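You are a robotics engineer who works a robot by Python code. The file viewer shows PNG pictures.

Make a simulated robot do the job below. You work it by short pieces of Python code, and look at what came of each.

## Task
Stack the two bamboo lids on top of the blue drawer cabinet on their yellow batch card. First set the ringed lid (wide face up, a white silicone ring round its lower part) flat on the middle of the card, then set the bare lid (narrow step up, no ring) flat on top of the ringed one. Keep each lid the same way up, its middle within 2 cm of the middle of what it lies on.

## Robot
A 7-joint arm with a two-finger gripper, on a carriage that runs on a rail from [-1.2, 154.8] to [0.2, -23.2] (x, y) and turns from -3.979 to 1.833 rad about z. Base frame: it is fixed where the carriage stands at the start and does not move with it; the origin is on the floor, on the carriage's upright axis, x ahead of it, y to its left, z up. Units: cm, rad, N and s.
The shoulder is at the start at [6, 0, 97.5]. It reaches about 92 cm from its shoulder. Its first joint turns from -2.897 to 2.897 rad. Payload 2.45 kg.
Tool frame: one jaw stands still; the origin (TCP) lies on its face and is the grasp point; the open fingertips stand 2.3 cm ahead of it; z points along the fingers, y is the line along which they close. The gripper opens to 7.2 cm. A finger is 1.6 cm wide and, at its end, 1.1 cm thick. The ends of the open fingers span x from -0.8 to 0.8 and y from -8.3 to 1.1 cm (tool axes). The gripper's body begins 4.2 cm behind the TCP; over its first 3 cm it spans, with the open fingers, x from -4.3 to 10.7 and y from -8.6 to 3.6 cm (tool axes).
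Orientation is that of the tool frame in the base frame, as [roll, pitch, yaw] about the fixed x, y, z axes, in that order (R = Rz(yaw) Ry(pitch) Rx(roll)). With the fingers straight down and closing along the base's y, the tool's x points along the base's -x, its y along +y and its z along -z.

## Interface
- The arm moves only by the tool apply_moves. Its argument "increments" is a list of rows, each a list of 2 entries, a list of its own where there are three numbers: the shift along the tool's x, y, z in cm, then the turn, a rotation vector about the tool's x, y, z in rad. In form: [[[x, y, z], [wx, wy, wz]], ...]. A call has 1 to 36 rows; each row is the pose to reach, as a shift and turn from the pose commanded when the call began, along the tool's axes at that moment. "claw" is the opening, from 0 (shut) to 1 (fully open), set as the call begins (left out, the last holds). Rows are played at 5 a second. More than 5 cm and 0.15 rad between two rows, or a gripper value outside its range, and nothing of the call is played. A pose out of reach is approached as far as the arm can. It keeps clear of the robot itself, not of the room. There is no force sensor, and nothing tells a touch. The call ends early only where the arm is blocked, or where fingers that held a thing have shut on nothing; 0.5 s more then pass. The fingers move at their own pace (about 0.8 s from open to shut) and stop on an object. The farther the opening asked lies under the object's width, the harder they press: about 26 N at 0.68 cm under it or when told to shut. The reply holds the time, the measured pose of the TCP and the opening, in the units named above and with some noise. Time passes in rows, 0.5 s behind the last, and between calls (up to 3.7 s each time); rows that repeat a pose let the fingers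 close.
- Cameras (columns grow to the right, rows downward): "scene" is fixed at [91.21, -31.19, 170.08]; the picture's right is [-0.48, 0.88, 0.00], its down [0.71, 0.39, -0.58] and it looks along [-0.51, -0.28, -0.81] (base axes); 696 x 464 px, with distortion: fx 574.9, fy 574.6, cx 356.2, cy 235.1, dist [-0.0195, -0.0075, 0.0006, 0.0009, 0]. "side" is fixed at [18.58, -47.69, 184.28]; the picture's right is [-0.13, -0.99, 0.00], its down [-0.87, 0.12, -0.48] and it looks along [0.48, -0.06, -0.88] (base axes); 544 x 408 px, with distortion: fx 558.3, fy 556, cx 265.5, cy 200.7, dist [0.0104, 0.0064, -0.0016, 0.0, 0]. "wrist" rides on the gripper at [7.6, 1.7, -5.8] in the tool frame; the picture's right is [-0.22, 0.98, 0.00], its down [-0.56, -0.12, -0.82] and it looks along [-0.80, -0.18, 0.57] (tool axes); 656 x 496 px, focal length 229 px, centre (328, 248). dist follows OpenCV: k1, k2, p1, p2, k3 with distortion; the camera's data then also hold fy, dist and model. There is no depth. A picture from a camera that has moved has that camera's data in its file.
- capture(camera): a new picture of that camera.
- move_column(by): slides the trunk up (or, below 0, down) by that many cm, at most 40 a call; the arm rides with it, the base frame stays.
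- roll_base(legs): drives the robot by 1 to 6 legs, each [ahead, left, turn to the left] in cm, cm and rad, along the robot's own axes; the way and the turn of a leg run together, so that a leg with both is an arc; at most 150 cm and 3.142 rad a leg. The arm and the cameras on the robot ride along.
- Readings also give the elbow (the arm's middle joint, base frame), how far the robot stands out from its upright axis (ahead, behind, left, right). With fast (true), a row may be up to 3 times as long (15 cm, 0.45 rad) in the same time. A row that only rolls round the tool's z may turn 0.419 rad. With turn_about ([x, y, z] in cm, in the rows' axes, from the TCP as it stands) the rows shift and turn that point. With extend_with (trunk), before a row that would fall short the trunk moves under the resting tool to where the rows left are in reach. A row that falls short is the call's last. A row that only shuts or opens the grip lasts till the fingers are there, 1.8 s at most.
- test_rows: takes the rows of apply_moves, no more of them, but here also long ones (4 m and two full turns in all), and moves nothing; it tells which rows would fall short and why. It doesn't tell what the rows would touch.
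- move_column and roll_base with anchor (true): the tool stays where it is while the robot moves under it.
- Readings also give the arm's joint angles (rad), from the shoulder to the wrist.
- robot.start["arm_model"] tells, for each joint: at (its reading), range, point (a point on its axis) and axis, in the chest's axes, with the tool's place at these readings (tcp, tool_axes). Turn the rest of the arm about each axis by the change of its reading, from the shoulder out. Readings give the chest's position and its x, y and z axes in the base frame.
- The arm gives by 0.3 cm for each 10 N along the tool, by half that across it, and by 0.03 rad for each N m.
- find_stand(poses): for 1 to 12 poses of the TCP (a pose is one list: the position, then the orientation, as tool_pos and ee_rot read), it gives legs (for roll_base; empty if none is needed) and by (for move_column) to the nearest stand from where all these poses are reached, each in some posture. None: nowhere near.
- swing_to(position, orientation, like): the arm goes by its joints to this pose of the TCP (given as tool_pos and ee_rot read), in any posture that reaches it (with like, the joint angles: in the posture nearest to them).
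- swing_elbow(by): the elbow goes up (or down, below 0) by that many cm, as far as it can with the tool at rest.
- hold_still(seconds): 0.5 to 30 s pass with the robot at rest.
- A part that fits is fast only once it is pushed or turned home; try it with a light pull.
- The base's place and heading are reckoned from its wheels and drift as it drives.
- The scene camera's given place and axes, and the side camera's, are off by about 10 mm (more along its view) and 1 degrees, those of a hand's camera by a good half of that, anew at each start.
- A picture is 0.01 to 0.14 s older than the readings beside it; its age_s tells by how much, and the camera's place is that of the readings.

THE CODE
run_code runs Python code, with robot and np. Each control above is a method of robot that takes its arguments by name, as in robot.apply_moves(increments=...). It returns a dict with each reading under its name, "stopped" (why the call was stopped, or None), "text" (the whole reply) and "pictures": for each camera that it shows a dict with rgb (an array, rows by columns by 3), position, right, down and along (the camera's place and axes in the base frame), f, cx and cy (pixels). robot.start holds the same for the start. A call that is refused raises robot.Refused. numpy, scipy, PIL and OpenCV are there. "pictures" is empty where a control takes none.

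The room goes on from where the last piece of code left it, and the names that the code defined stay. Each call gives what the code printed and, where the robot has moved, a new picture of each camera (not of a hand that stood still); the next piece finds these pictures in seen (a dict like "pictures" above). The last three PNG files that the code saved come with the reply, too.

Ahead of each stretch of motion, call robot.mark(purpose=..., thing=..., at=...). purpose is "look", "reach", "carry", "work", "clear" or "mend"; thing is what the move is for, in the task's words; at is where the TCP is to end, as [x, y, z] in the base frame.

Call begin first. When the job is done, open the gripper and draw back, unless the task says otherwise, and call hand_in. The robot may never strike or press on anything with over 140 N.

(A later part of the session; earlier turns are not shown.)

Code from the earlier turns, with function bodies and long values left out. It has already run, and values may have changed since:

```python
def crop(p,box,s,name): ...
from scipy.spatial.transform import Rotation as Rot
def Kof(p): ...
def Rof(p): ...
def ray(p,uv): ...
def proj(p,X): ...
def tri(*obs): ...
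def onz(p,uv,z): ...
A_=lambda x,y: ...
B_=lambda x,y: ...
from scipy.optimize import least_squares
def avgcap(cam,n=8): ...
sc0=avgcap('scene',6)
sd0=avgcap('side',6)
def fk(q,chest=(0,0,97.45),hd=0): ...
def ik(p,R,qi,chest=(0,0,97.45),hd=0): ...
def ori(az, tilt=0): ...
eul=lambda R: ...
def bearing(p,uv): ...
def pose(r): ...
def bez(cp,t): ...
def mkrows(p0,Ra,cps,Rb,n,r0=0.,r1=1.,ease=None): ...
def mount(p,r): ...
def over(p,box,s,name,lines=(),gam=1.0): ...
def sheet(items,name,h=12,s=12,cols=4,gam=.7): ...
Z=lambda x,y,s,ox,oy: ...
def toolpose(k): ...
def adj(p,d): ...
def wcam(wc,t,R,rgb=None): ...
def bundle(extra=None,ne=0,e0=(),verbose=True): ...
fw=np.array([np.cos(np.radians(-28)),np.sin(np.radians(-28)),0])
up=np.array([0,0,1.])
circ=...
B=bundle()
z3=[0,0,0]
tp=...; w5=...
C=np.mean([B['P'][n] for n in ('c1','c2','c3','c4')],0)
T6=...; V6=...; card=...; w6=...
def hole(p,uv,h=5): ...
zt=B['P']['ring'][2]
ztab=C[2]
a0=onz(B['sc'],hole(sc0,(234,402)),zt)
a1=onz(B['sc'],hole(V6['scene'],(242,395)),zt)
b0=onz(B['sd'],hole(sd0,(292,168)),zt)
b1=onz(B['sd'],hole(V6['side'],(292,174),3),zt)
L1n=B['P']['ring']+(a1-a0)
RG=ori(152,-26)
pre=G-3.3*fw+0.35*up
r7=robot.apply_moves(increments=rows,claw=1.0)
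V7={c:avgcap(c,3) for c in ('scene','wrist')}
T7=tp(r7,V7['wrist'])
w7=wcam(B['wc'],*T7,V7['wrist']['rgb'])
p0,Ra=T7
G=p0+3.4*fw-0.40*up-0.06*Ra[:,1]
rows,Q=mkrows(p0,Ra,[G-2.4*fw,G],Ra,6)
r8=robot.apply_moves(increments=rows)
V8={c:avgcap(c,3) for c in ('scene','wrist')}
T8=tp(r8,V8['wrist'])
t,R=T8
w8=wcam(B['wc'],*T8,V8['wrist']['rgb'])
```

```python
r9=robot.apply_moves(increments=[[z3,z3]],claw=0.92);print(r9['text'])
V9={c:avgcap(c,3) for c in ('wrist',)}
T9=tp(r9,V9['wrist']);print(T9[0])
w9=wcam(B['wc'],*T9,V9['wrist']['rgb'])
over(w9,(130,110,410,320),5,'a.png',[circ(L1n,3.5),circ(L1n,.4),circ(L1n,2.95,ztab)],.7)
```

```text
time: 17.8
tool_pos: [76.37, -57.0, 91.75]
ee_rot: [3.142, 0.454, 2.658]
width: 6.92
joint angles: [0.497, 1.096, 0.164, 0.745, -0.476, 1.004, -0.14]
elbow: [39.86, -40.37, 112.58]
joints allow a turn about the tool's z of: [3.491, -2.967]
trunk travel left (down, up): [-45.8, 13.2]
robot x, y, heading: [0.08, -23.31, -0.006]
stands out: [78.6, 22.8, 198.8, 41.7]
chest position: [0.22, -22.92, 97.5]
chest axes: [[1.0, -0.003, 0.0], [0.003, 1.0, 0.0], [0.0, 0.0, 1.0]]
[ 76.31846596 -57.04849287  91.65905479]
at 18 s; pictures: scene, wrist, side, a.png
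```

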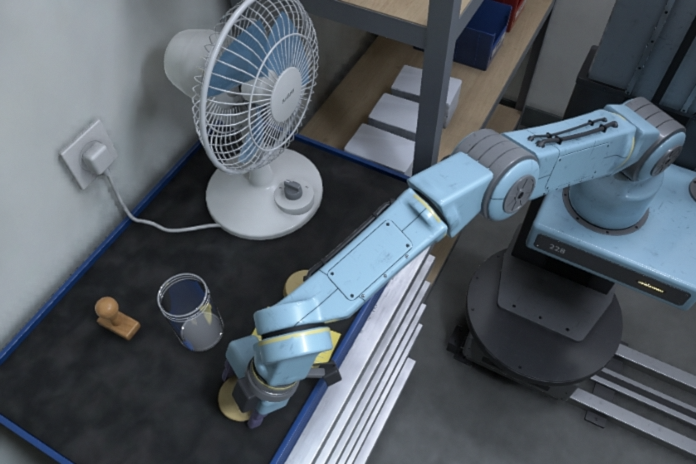

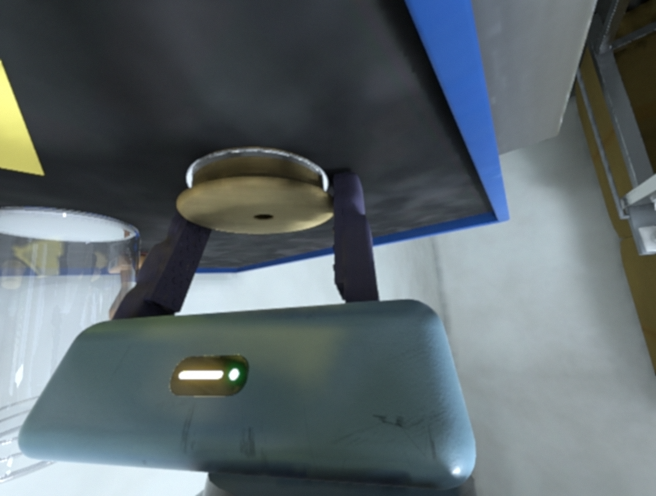

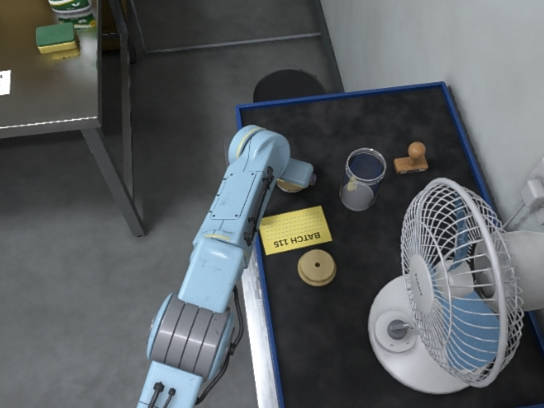

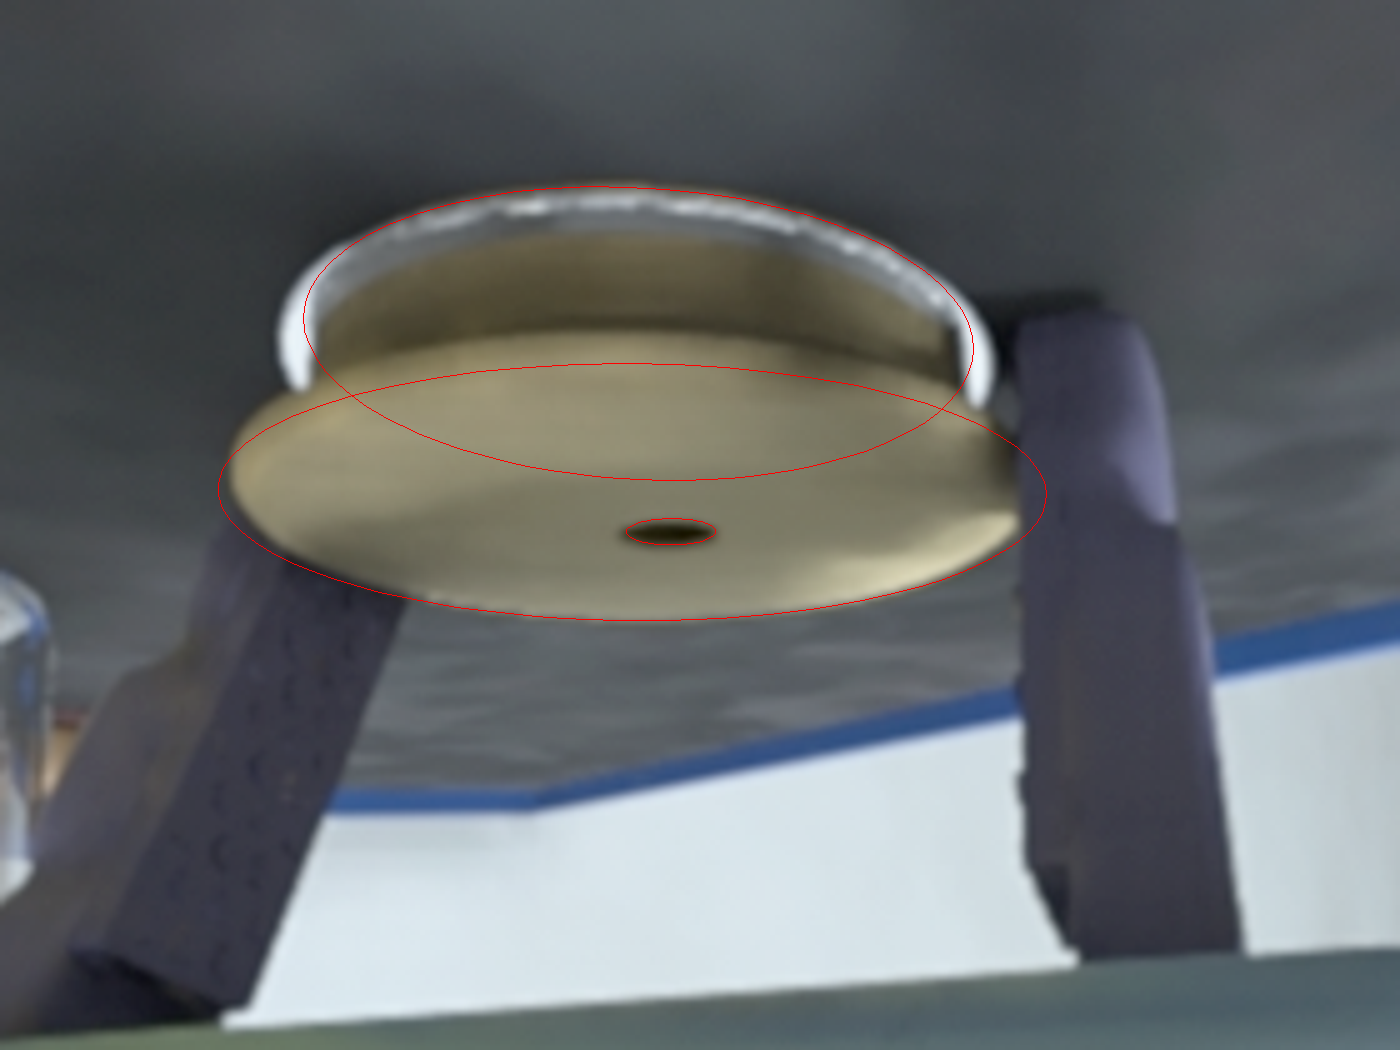

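```python
p0,Ra=T9
D=p0+np.r_[(C-L1n)[:2],0.06];print(D)
rows,Q=mkrows(p0,Ra,[p0+2.3*up,D+2.3*up,D],Ra,10);print(Q.round(1))
robot.mark(purpose='carry',thing='ringed lid',at=D.round(1).tolist())
r10=robot.apply_moves(increments=rows);print(r10['text'])
V10={c:avgcap(c,3) for c in ('scene','side','wrist')}
T10=tp(r10,V10['wrist']);print(T10[0])
w10=wcam(B['wc'],*T10,V10['wrist']['rgb'])
over(w10,(130,110,410,320),5,'a.png',[circ(C+1.59*up,3.5),circ(C+1.59*up,.4),circ(C,2.95)],.7)
over(dict(B['sc'],rgb=V10['scene']['rgb']),(220,260,370,400),7,'b.png',[circ(C+1.59*up,3.5),card],.7)
```

```text
[ 65.30971849 -55.75709081  91.71905479]
max step 1.9 0.0
[[ 76.3 -57.   92. ]
 [ 75.6 -57.   92.5]
 [ 74.4 -56.8  93. ]
 [ 72.7 -56.6  93.3]
 [ 70.8 -56.4  93.4]
 [ 68.9 -56.2  93.3]
 [ 67.3 -56.   93.1]
 [ 66.  -55.8  92.6]
 [ 65.4 -55.8  92. ]
 [ 65.3 -55.8  91.7]]
time: 20.1
tool_pos: [65.31, -55.51, 91.73]
ee_rot: [3.142, 0.454, 2.656]
width: 6.92
joint angles: [0.607, 0.778, 0.176, 1.424, -0.379, 0.579, 0.002]
elbow: [32.02, -40.46, 123.73]
joints allow a turn about the tool's z of: [4.189, -3.491]
trunk travel left (down, up): [-45.8, 13.2]
robot x, y, heading: [0.08, -23.31, -0.006]
stands out: [67.6, 22.8, 198.8, 40.3]
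chest position: [0.22, -22.91, 97.5]
chest axes: [[1.0, -0.003, 0.0], [0.003, 1.0, 0.0], [0.0, 0.0, 1.0]]
[ 65.24482637 -55.64782968  91.62738185]
at 20 s; pictures: scene, wrist, side, a.png, b.png
```

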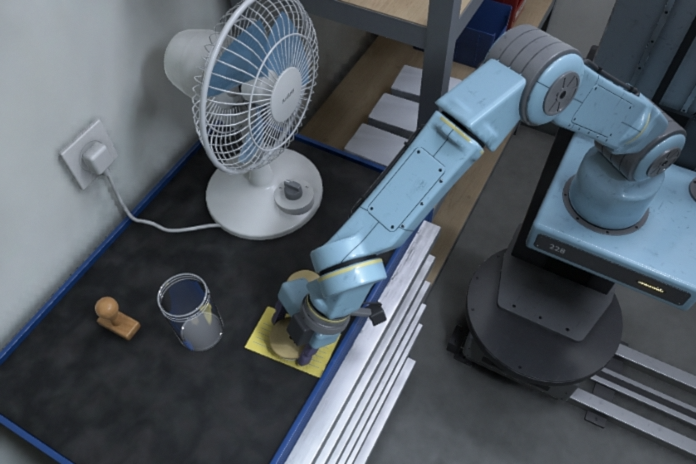

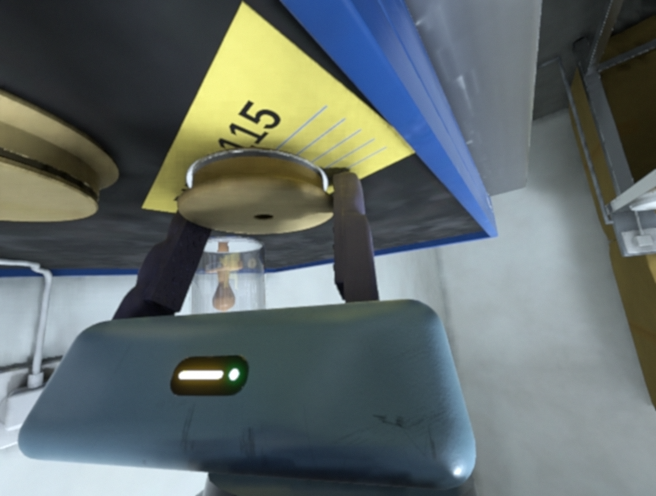

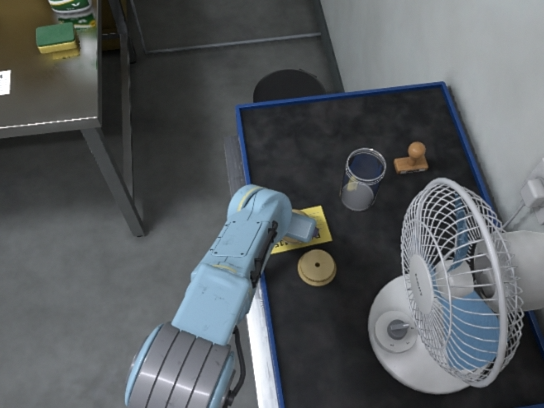

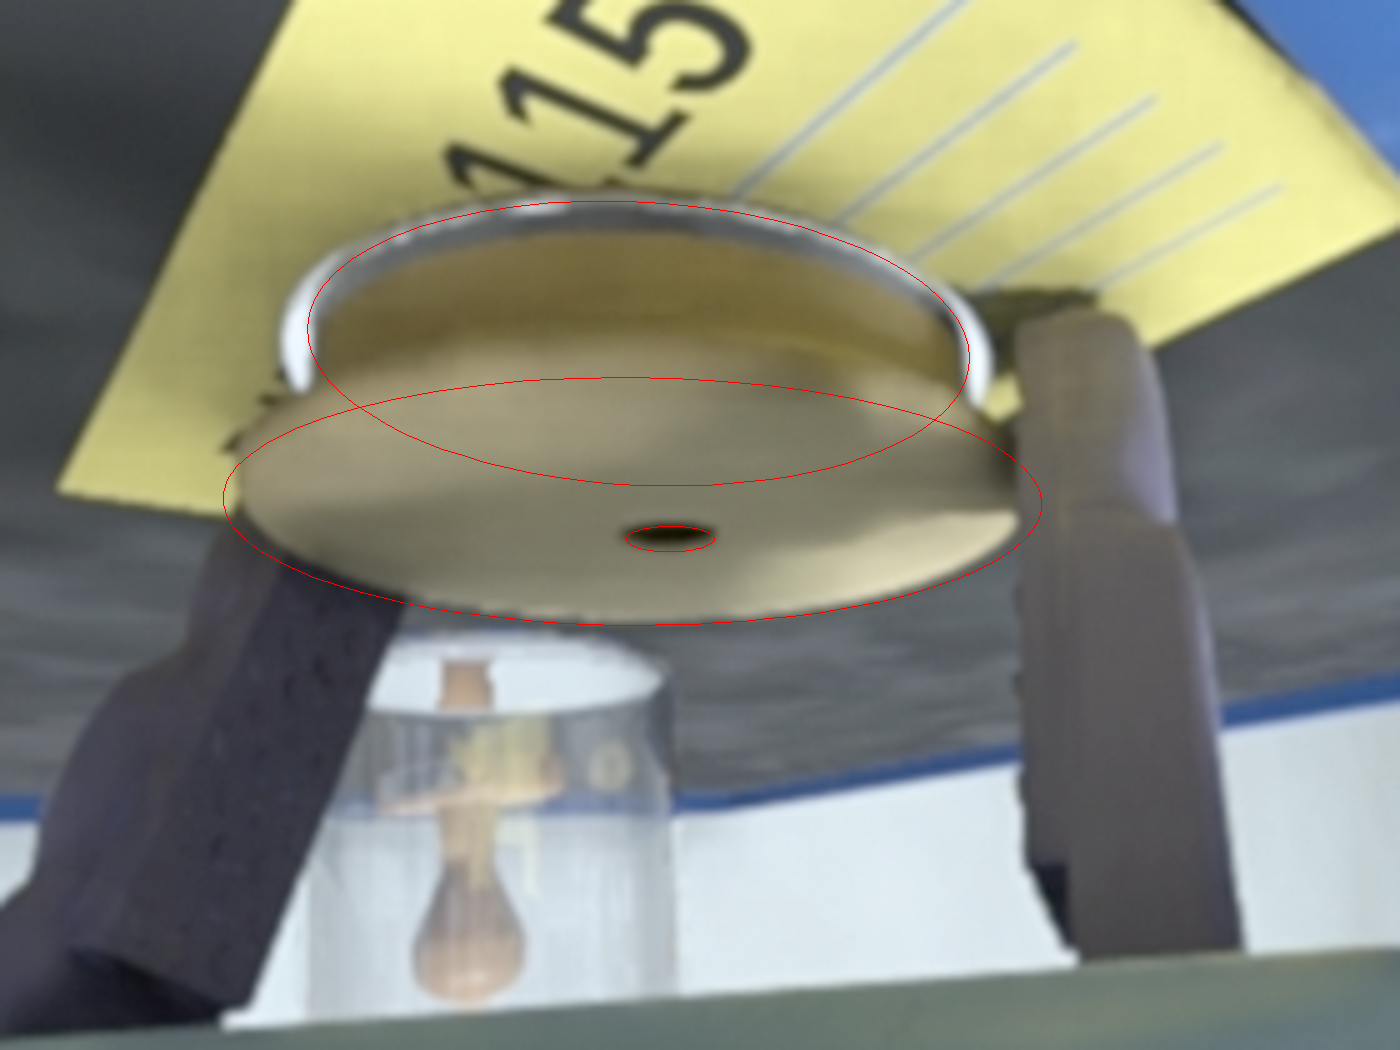

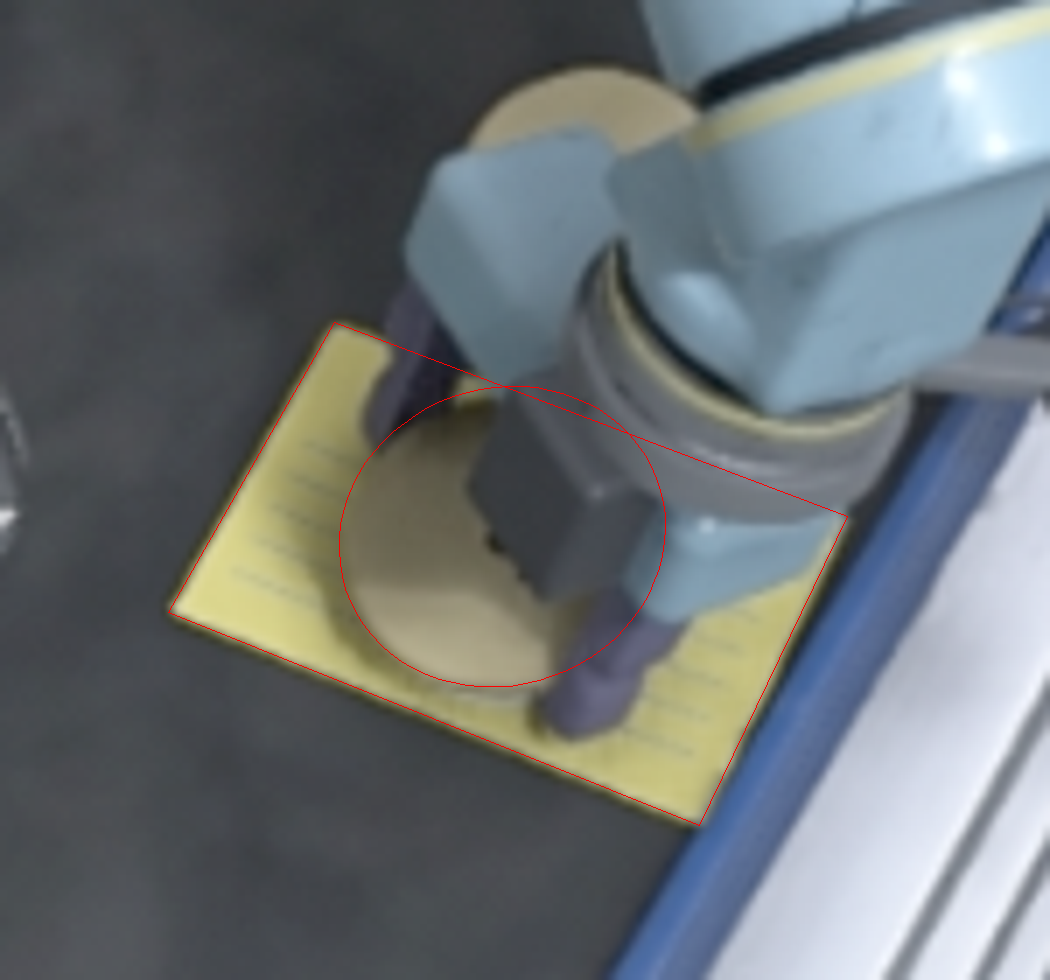

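```python
p0,Ra=T10;ly=Ra[:,1]
offs=[0.04*ly,0.12*ly,0.13*ly+.15*up-.1*fw,0.13*ly+.7*up-.55*fw,0.13*ly+1.7*up-1.3*fw,0.13*ly+2.9*up-2.0*fw,0.1*ly+3.6*up-2.5*fw]
rows=[[(Ra.T@o).tolist(),z3] for o in offs]
robot.mark(purpose='clear',thing='ringed lid',at=(p0+offs[-1]).round(1).tolist())
r11=robot.apply_moves(increments=rows,claw=1.0);print(r11['text'])
V11={c:avgcap(c,2) for c in ('scene','wrist')}
T11=tp(r11,V11['wrist']);w11=wcam(B['wc'],*T11,V11['wrist']['rgb'])
over(w11,(0,100,420,330),3,'a.png',[circ(C+1.59*up,3.5),circ(C+1.59*up,.4),card],.7)
uv=proj(w11,C+1.59*up)[0];h=hole(w11,uv,12);Lr=onz(w11,h,zt);print('ring lid',Lr)
Lb=B['P']['bare'];RB=ori(152,0)
GB=np.r_[Lb[:2],ztab+0.55+2.3]+3.25*RB[:,1];print(GB)
if np.linalg.norm((Lr-C)[:2])<.8:
    p0,Ra=T11;pre=GB+2.3*up+.25*RB[:,1]
    rows,Q=mkrows(p0,Ra,[p0+1.2*up-1.5*fw,pre+2.5*up,pre],RB,8);print(Q.round(1))
    robot.mark(purpose='reach',thing='bare lid',at=GB.round(1).tolist())
    r12=robot.apply_moves(increments=rows);print(r12['text'])
    V12={c:avgcap(c,3) for c in ('scene','wrist')}
    T12=tp(r12,V12['wrist']);w12=wcam(B['wc'],*T12,V12['wrist']['rgb']);t,R=T12;print(t,R.T@(Lb-t))
    over(w12,(130,70,480,320),4,'b.png',[circ(Lb,3.05),circ(Lb,.4),circ(Lb,3.5,ztab+.3),circ(C+1.59*up,3.5)],.7)
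```

```text
time: 22.0
tool_pos: [63.18, -54.49, 95.14]
ee_rot: [3.14, 0.454, 2.656]
width: 7.21
joint angles: [0.62, 0.681, 0.185, 1.499, -0.37, 0.606, -0.01]
elbow: [29.73, -39.15, 126.66]
joints allow a turn about the tool's z of: [4.189, -3.491]
trunk travel left (down, up): [-45.8, 13.2]
robot x, y, heading: [0.08, -23.31, -0.006]
stands out: [65.5, 22.8, 198.8, 39.4]
chest position: [0.22, -22.92, 97.5]
chest axes: [[1.0, -0.003, 0.0], [0.003, 1.0, 0.0], [0.0, 0.0, 1.0]]
ring lid [ 63.50535334 -58.42462228  90.63253951]
[ 57.34122351 -58.92067553  91.89473081]
max step 1.59 0.087
[[ 62.9 -54.4  95.4]
 [ 62.1 -54.6  95.8]
 [ 61.  -55.3  96. ]
 [ 59.8 -56.3  96.1]
 [ 58.7 -57.4  95.8]
 [ 57.8 -58.3  95.3]
 [ 57.5 -58.7  94.5]
 [ 57.5 -58.7  94.2]]
time: 24.0
tool_pos: [57.5, -58.57, 94.2]
ee_rot: [3.14, 0.003, 2.651]
width: 7.21
joint angles: [0.695, 0.799, 0.171, 1.23, -0.504, 1.321, -0.4]
elbow: [30.9, -42.95, 123.02]
joints allow a turn about the tool's z of: [5.061, -2.793]
trunk travel left (down, up): [-45.8, 13.2]
robot x, y, heading: [0.08, -23.31, -0.006]
stands out: [63.8, 22.8, 198.8, 43.5]
chest position: [0.23, -22.93, 97.5]
chest axes: [[1.0, -0.003, -0.0001], [0.003, 1.0, 0.0001], [0.0001, -0.0001, 1.0]]
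[ 57.41165539 -58.63125309  94.14643444] [-0.07417196 -3.54612853  3.50488808]
at 24 s; pictures: scene, wrist, side, a.png, b.png
```

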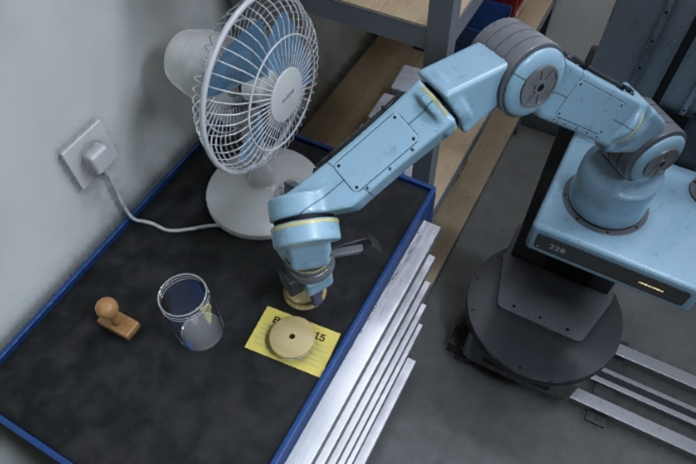

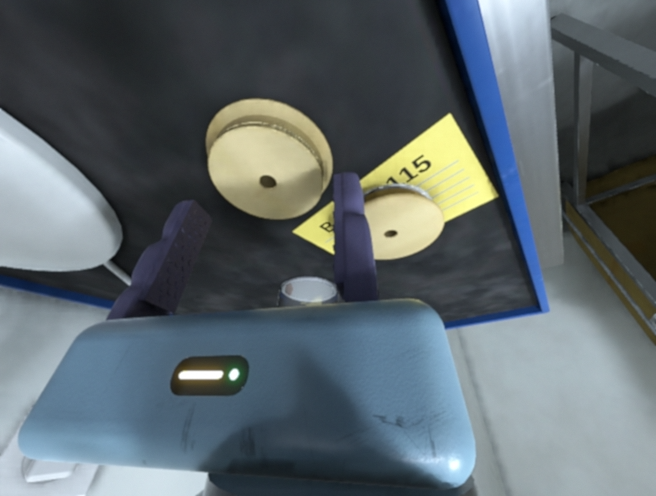

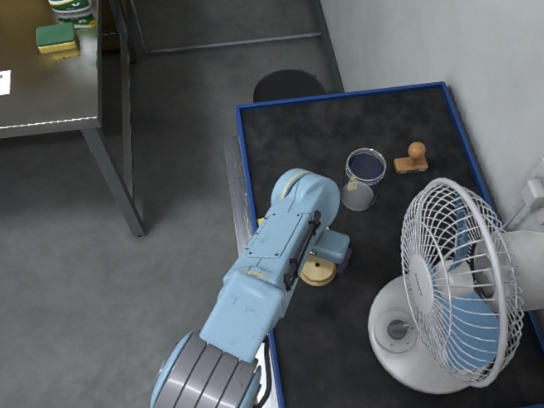

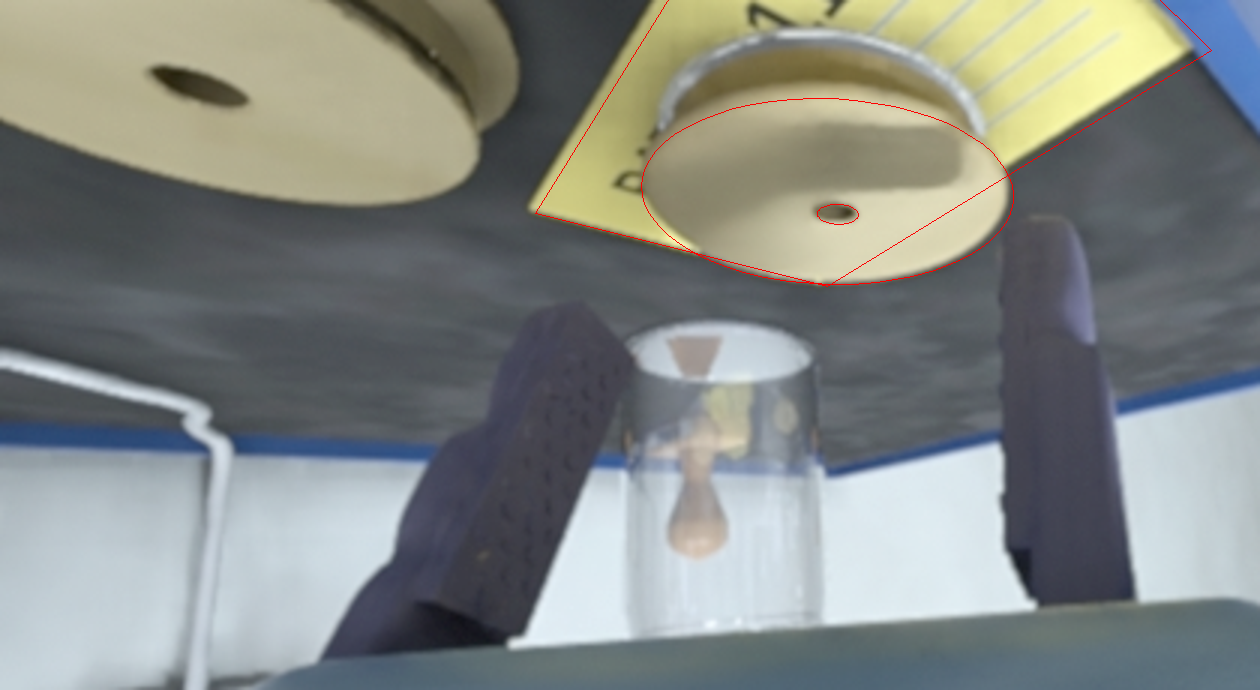

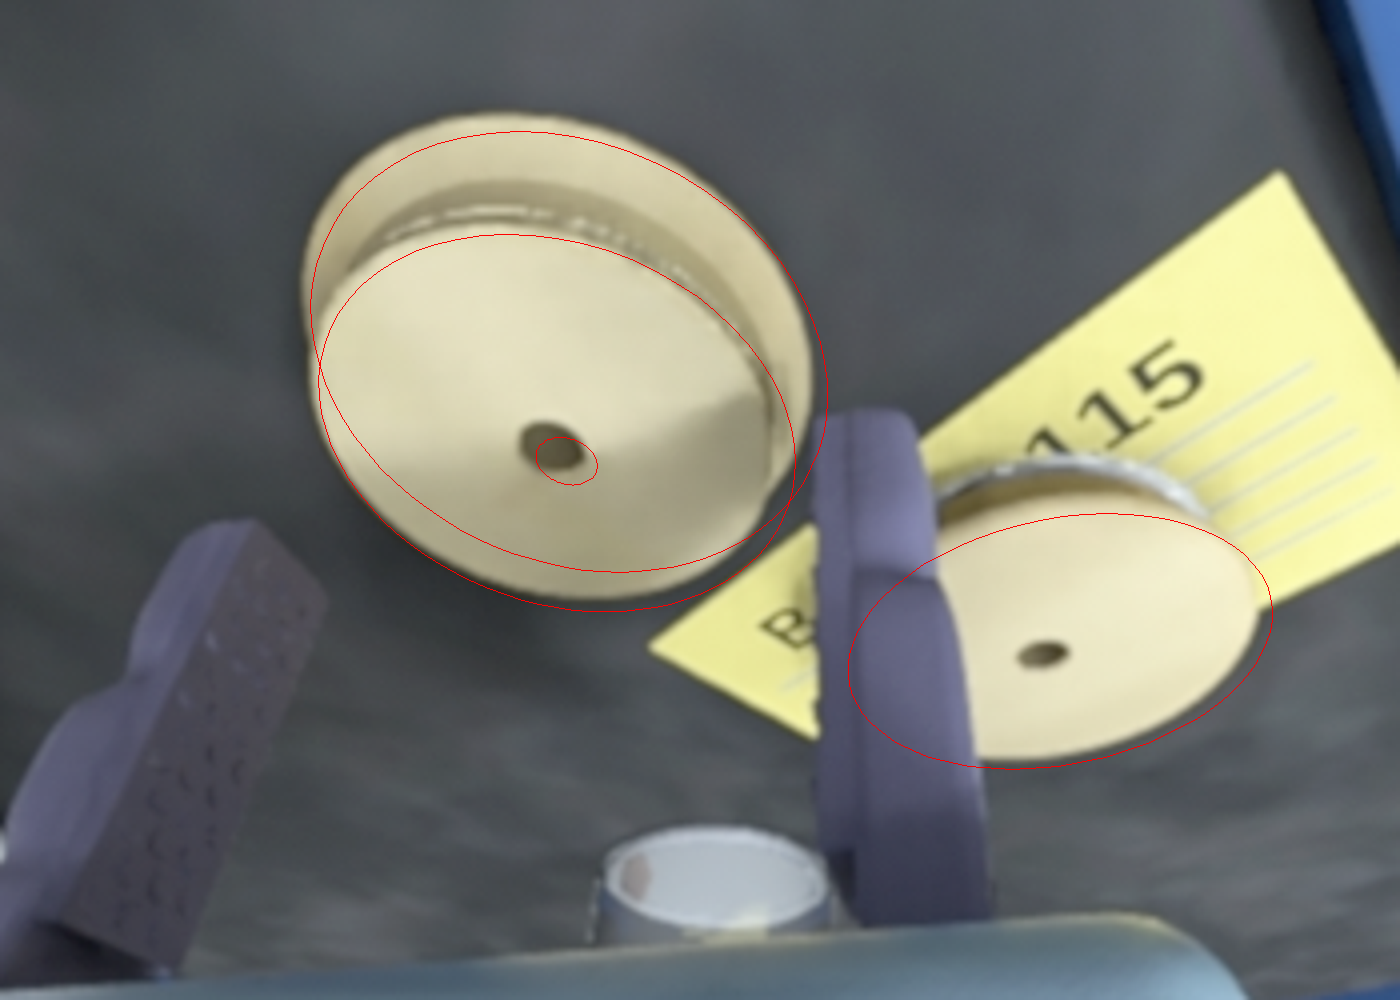

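```python
Lr=onz(B['sc'],hole(V12['scene'],(291,336)),zt+.03);print('ring lid by scene',Lr,Lr-C)
def refine(T,obs):
    def f(x):
        w=wcam(B['wc'],T[0]+x[:3],Rot.from_rotvec(x[3:]).as_matrix()@T[1])
        return np.r_[np.concatenate([(proj(w,X)[0]-uv)/.7 for X,uv in obs]),x[:3]/.25,x[3:]/.004]
    s=least_squares(f,np.zeros(6));print(s.x.round(3),s.fun.round(1))
    return T[0]+s.x[:3],Rot.from_rotvec(s.x[3:]).as_matrix()@T[1]
T12r=refine(T12,[(Lb,Z(552,446,4,130,70)),(Lr,Z(1043,654,4,130,70)),(B['P']['c1'],Z(648,647,4,130,70)),(B['P']['c2'],Z(1282,168,4,130,70))])
p0,Ra=T12r;print(p0,Ra.T@(Lb-p0))
GB=np.r_[Lb[:2],ztab+0.55+2.3]+3.22*RB[:,1]
rows,Q=mkrows(p0,Ra,[GB+1.3*up,GB],Ra,4);print(np.round([r[0] for r in rows],2))
robot.mark(purpose='reach',thing='bare lid',at=GB.round(1).tolist())
r13=robot.apply_moves(increments=rows);print(r13['text'])
V13={c:avgcap(c,3) for c in ('wrist',)}
T13=tp(r13,V13['wrist']);dT=T12r[0]-T12[0];t,R=T13[0]+dT,T12r[1]@T12[1].T@T13[1];print(t,R.T@(Lb-t))
w13=wcam(B['wc'],t,R,V13['wrist']['rgb'])
over(w13,(130,100,480,320),4,'b.png',[circ(Lb,3.0),circ(Lb,.4),circ(Lb,3.5,ztab+.2),circ(Lr,3.5)],.7)
```

```text
ring lid by scene [ 64.0344138  -58.88916339  90.66253951] [0.02369768 0.06528305 1.6178087 ]
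[0.185 0.159 0.259 0.001 0.001 0.   ] [-0.3  0.4 -1.2 -0.6  0.9  0.3  0.7  0.   0.7  0.6  1.   0.2  0.1  0.1]
[ 57.5965497  -58.47176155  94.40527209] [ 0.01236243 -3.77676394  3.7607911 ]
max step 0.91 0.0
[[ 0.   -0.15  0.35]
 [ 0.01 -0.41  1.22]
 [ 0.02 -0.54  2.13]
 [ 0.02 -0.55  2.51]]
time: 25.1
tool_pos: [57.17, -59.1, 91.88]
ee_rot: [3.14, 0.003, 2.651]
width: 7.21
joint angles: [0.719, 0.827, 0.197, 1.257, -0.511, 1.258, -0.368]
elbow: [31.12, -43.42, 122.39]
joints allow a turn about the tool's z of: [5.061, -2.967]
trunk travel left (down, up): [-45.8, 13.2]
robot x, y, heading: [0.08, -23.31, -0.006]
stands out: [63.6, 22.8, 198.8, 44.0]
chest position: [0.22, -22.91, 97.5]
chest axes: [[1.0, -0.0029, 0.0], [0.0029, 1.0, 0.0], [0.0, 0.0, 1.0]]
[ 57.32724224 -58.94766531  91.99738665] [-0.00401242 -3.22351789  1.35415916]
at 25 s; pictures: scene, wrist, side, b.png
```

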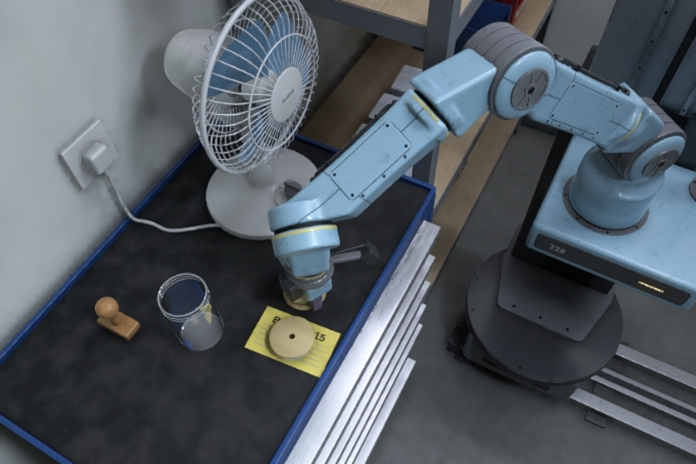

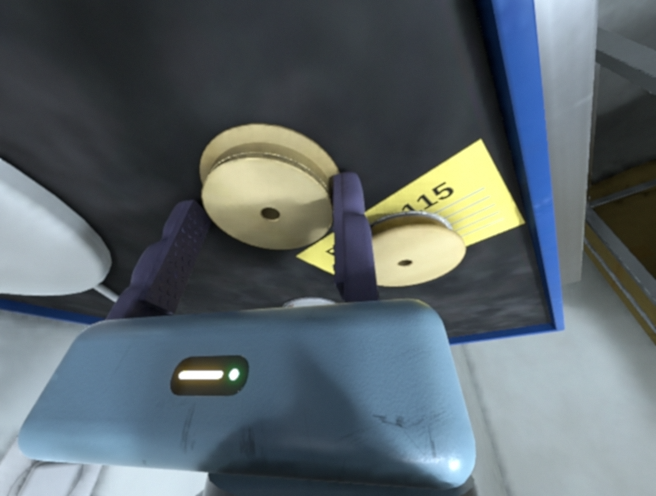

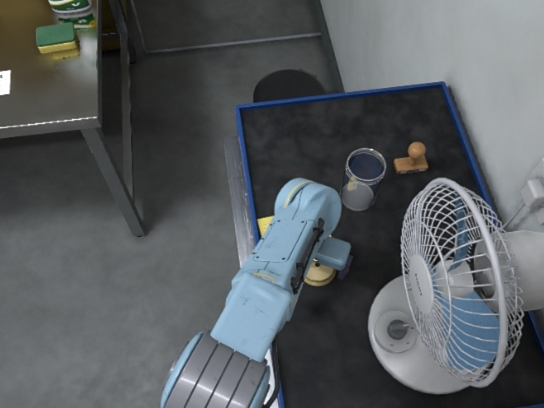

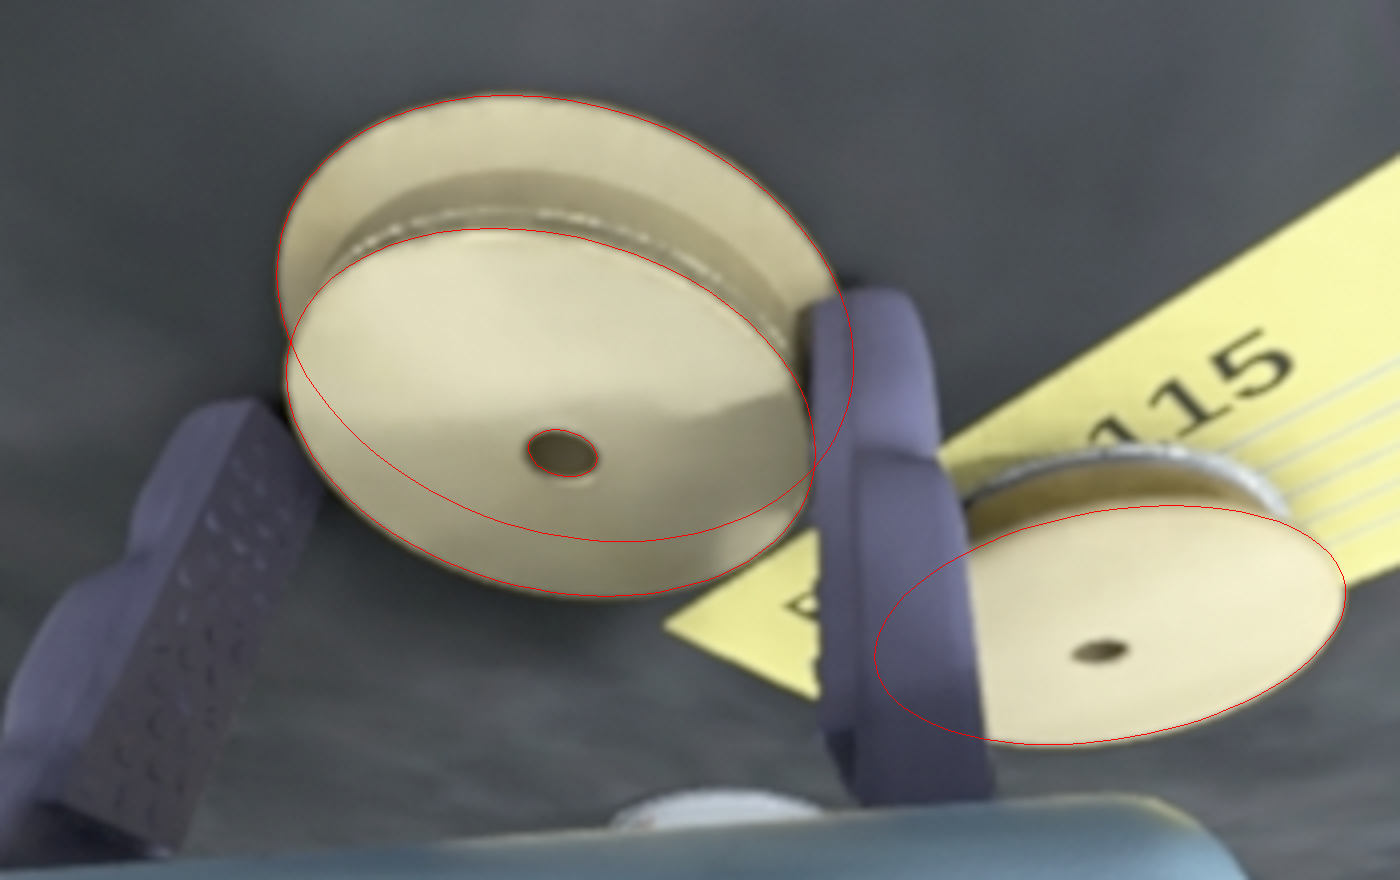

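```python
r14=robot.apply_moves(increments=[[[0,-.1,.07],z3],[[0,-.16,.1],z3]],claw=0.78);print(r14['text'])
V14={c:avgcap(c,3) for c in ('wrist',)}
T14=tp(r14,V14['wrist']);t,R=T14[0]+dT,T12r[1]@T12[1].T@T14[1];print(t,R.T@(Lb-t));T14r=(t,R)
w14=wcam(B['wc'],t,R,V14['wrist']['rgb'])
over(w14,(130,100,480,320),4,'b.png',[circ(Lb,3.0),circ(Lb,.4),circ(Lb,3.5,ztab+.2),circ(Lr,3.5)],.7)
```

```text
time: 25.6
tool_pos: [57.11, -59.22, 91.9]
ee_rot: [-3.141, 0.001, 2.649]
width: 5.93
joint angles: [0.717, 0.827, 0.194, 1.257, -0.515, 1.262, -0.37]
elbow: [31.12, -43.42, 122.39]
joints allow a turn about the tool's z of: [5.061, -2.967]
trunk travel left (down, up): [-45.8, 13.2]
robot x, y, heading: [0.09, -23.31, -0.006]
stands out: [63.5, 22.8, 198.8, 43.9]
chest position: [0.2, -22.89, 97.5]
chest axes: [[1.0, -0.0029, 0.0003], [0.0029, 1.0, -0.0003], [-0.0003, 0.0003, 1.0]]
[ 57.2232055  -59.06175808  92.09124956] [-0.04553078 -3.06952682  1.45813686]
at 26 s; pictures: scene, wrist, side, b.png
```

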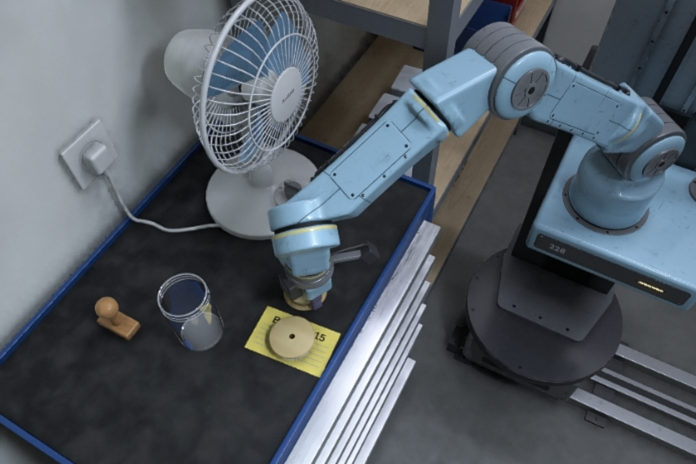

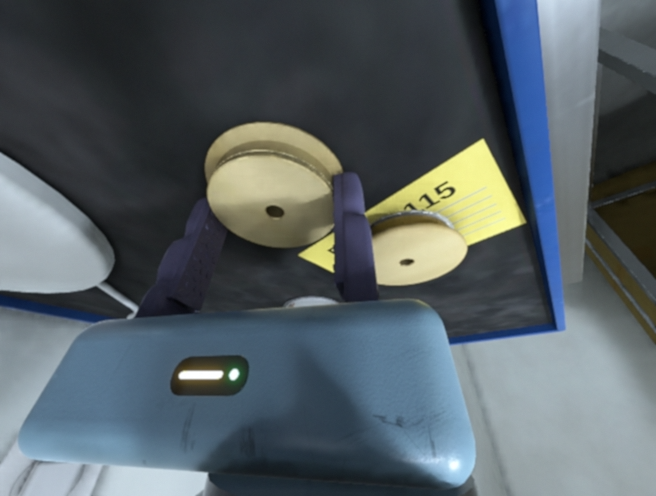

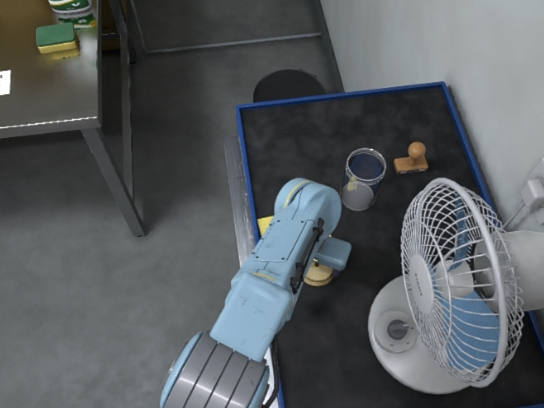

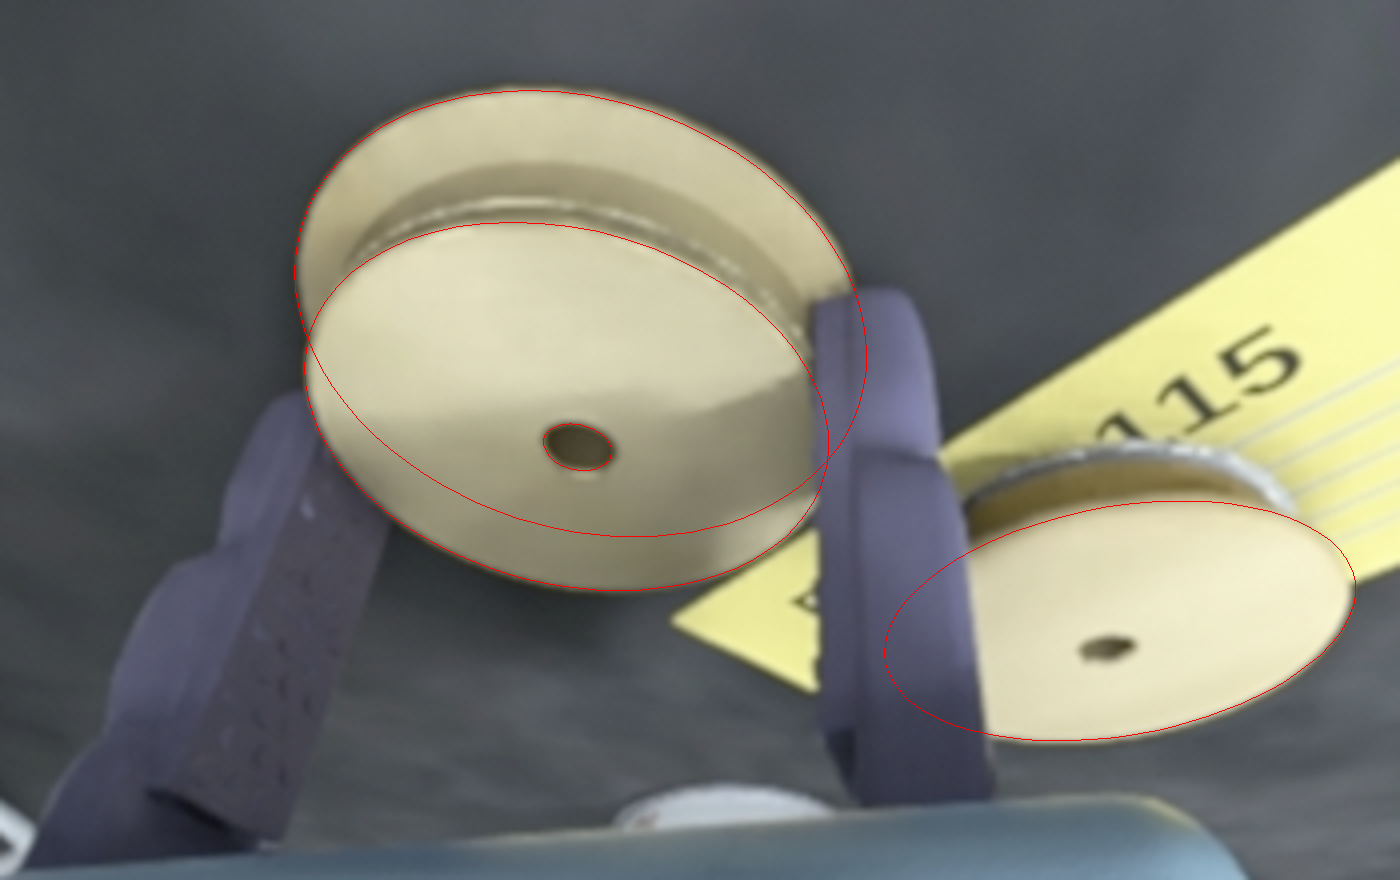

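```python
p0,Ra=T14r
D=p0+np.r_[(Lr-Lb)[:2],1.62+.08];print(D)
rows,Q=mkrows(p0,Ra,[p0+5.2*up,D+3*up,D],Ra,11);print((Q-p0).round(1))
tt=robot.test_rows(increments=rows)['text'];print(tt)
if 'every row' in tt:
    robot.mark(purpose='carry',thing='bare lid',at=D.round(1).tolist())
    r15=robot.apply_moves(increments=rows);print(r15['text'])
    V15={c:avgcap(c,3) for c in ('scene','wrist')}
    T15=tp(r15,V15['wrist']);t,R=T15[0]+dT,T12r[1]@T12[1].T@T15[1];print(t,t-p0);T15r=(t,R)
    w15=wcam(B['wc'],t,R,V15['wrist']['rgb'])
    over(w15,(110,0,510,320),3,'a.png',[circ(Lr+1.59*up,3.0),circ(Lr+1.59*up,.4),card],.7)
    over(dict(B['sc'],rgb=V15['scene']['rgb']),(220,260,370,400),7,'b.png',[],.7)
```

```text
[ 65.44217838 -56.16066627  93.79124956]
max step 1.69 0.0
[[0.  0.  0.2]
 [0.1 0.  0.9]
 [0.5 0.2 2. ]
 [1.4 0.5 3. ]
 [2.8 1.  3.7]
 [4.4 1.5 3.9]
 [5.9 2.1 3.8]
 [7.2 2.5 3.3]
 [7.9 2.8 2.6]
 [8.2 2.9 1.9]
 [8.2 2.9 1.7]]
every row is in reach
time: 28.0
tool_pos: [65.29, -56.39, 93.8]
ee_rot: [-3.139, 0.001, 2.648]
width: 5.93
joint angles: [0.571, 0.977, 0.159, 0.878, -0.592, 1.539, -0.407]
elbow: [36.42, -41.91, 117.18]
joints allow a turn about the tool's z of: [4.712, -2.793]
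trunk travel left (down, up): [-45.8, 13.2]
robot x, y, heading: [0.08, -23.31, -0.006]
stands out: [71.7, 22.8, 198.8, 41.1]
chest position: [0.19, -22.9, 97.51]
chest axes: [[1.0, -0.003, 0.0004], [0.003, 1.0, -0.0002], [-0.0004, 0.0002, 1.0]]
[ 65.4458965  -56.30654613  93.97685702] [8.222691   2.75521195 1.88560746]
at 28 s; pictures: scene, wrist, side, a.png, b.png
```

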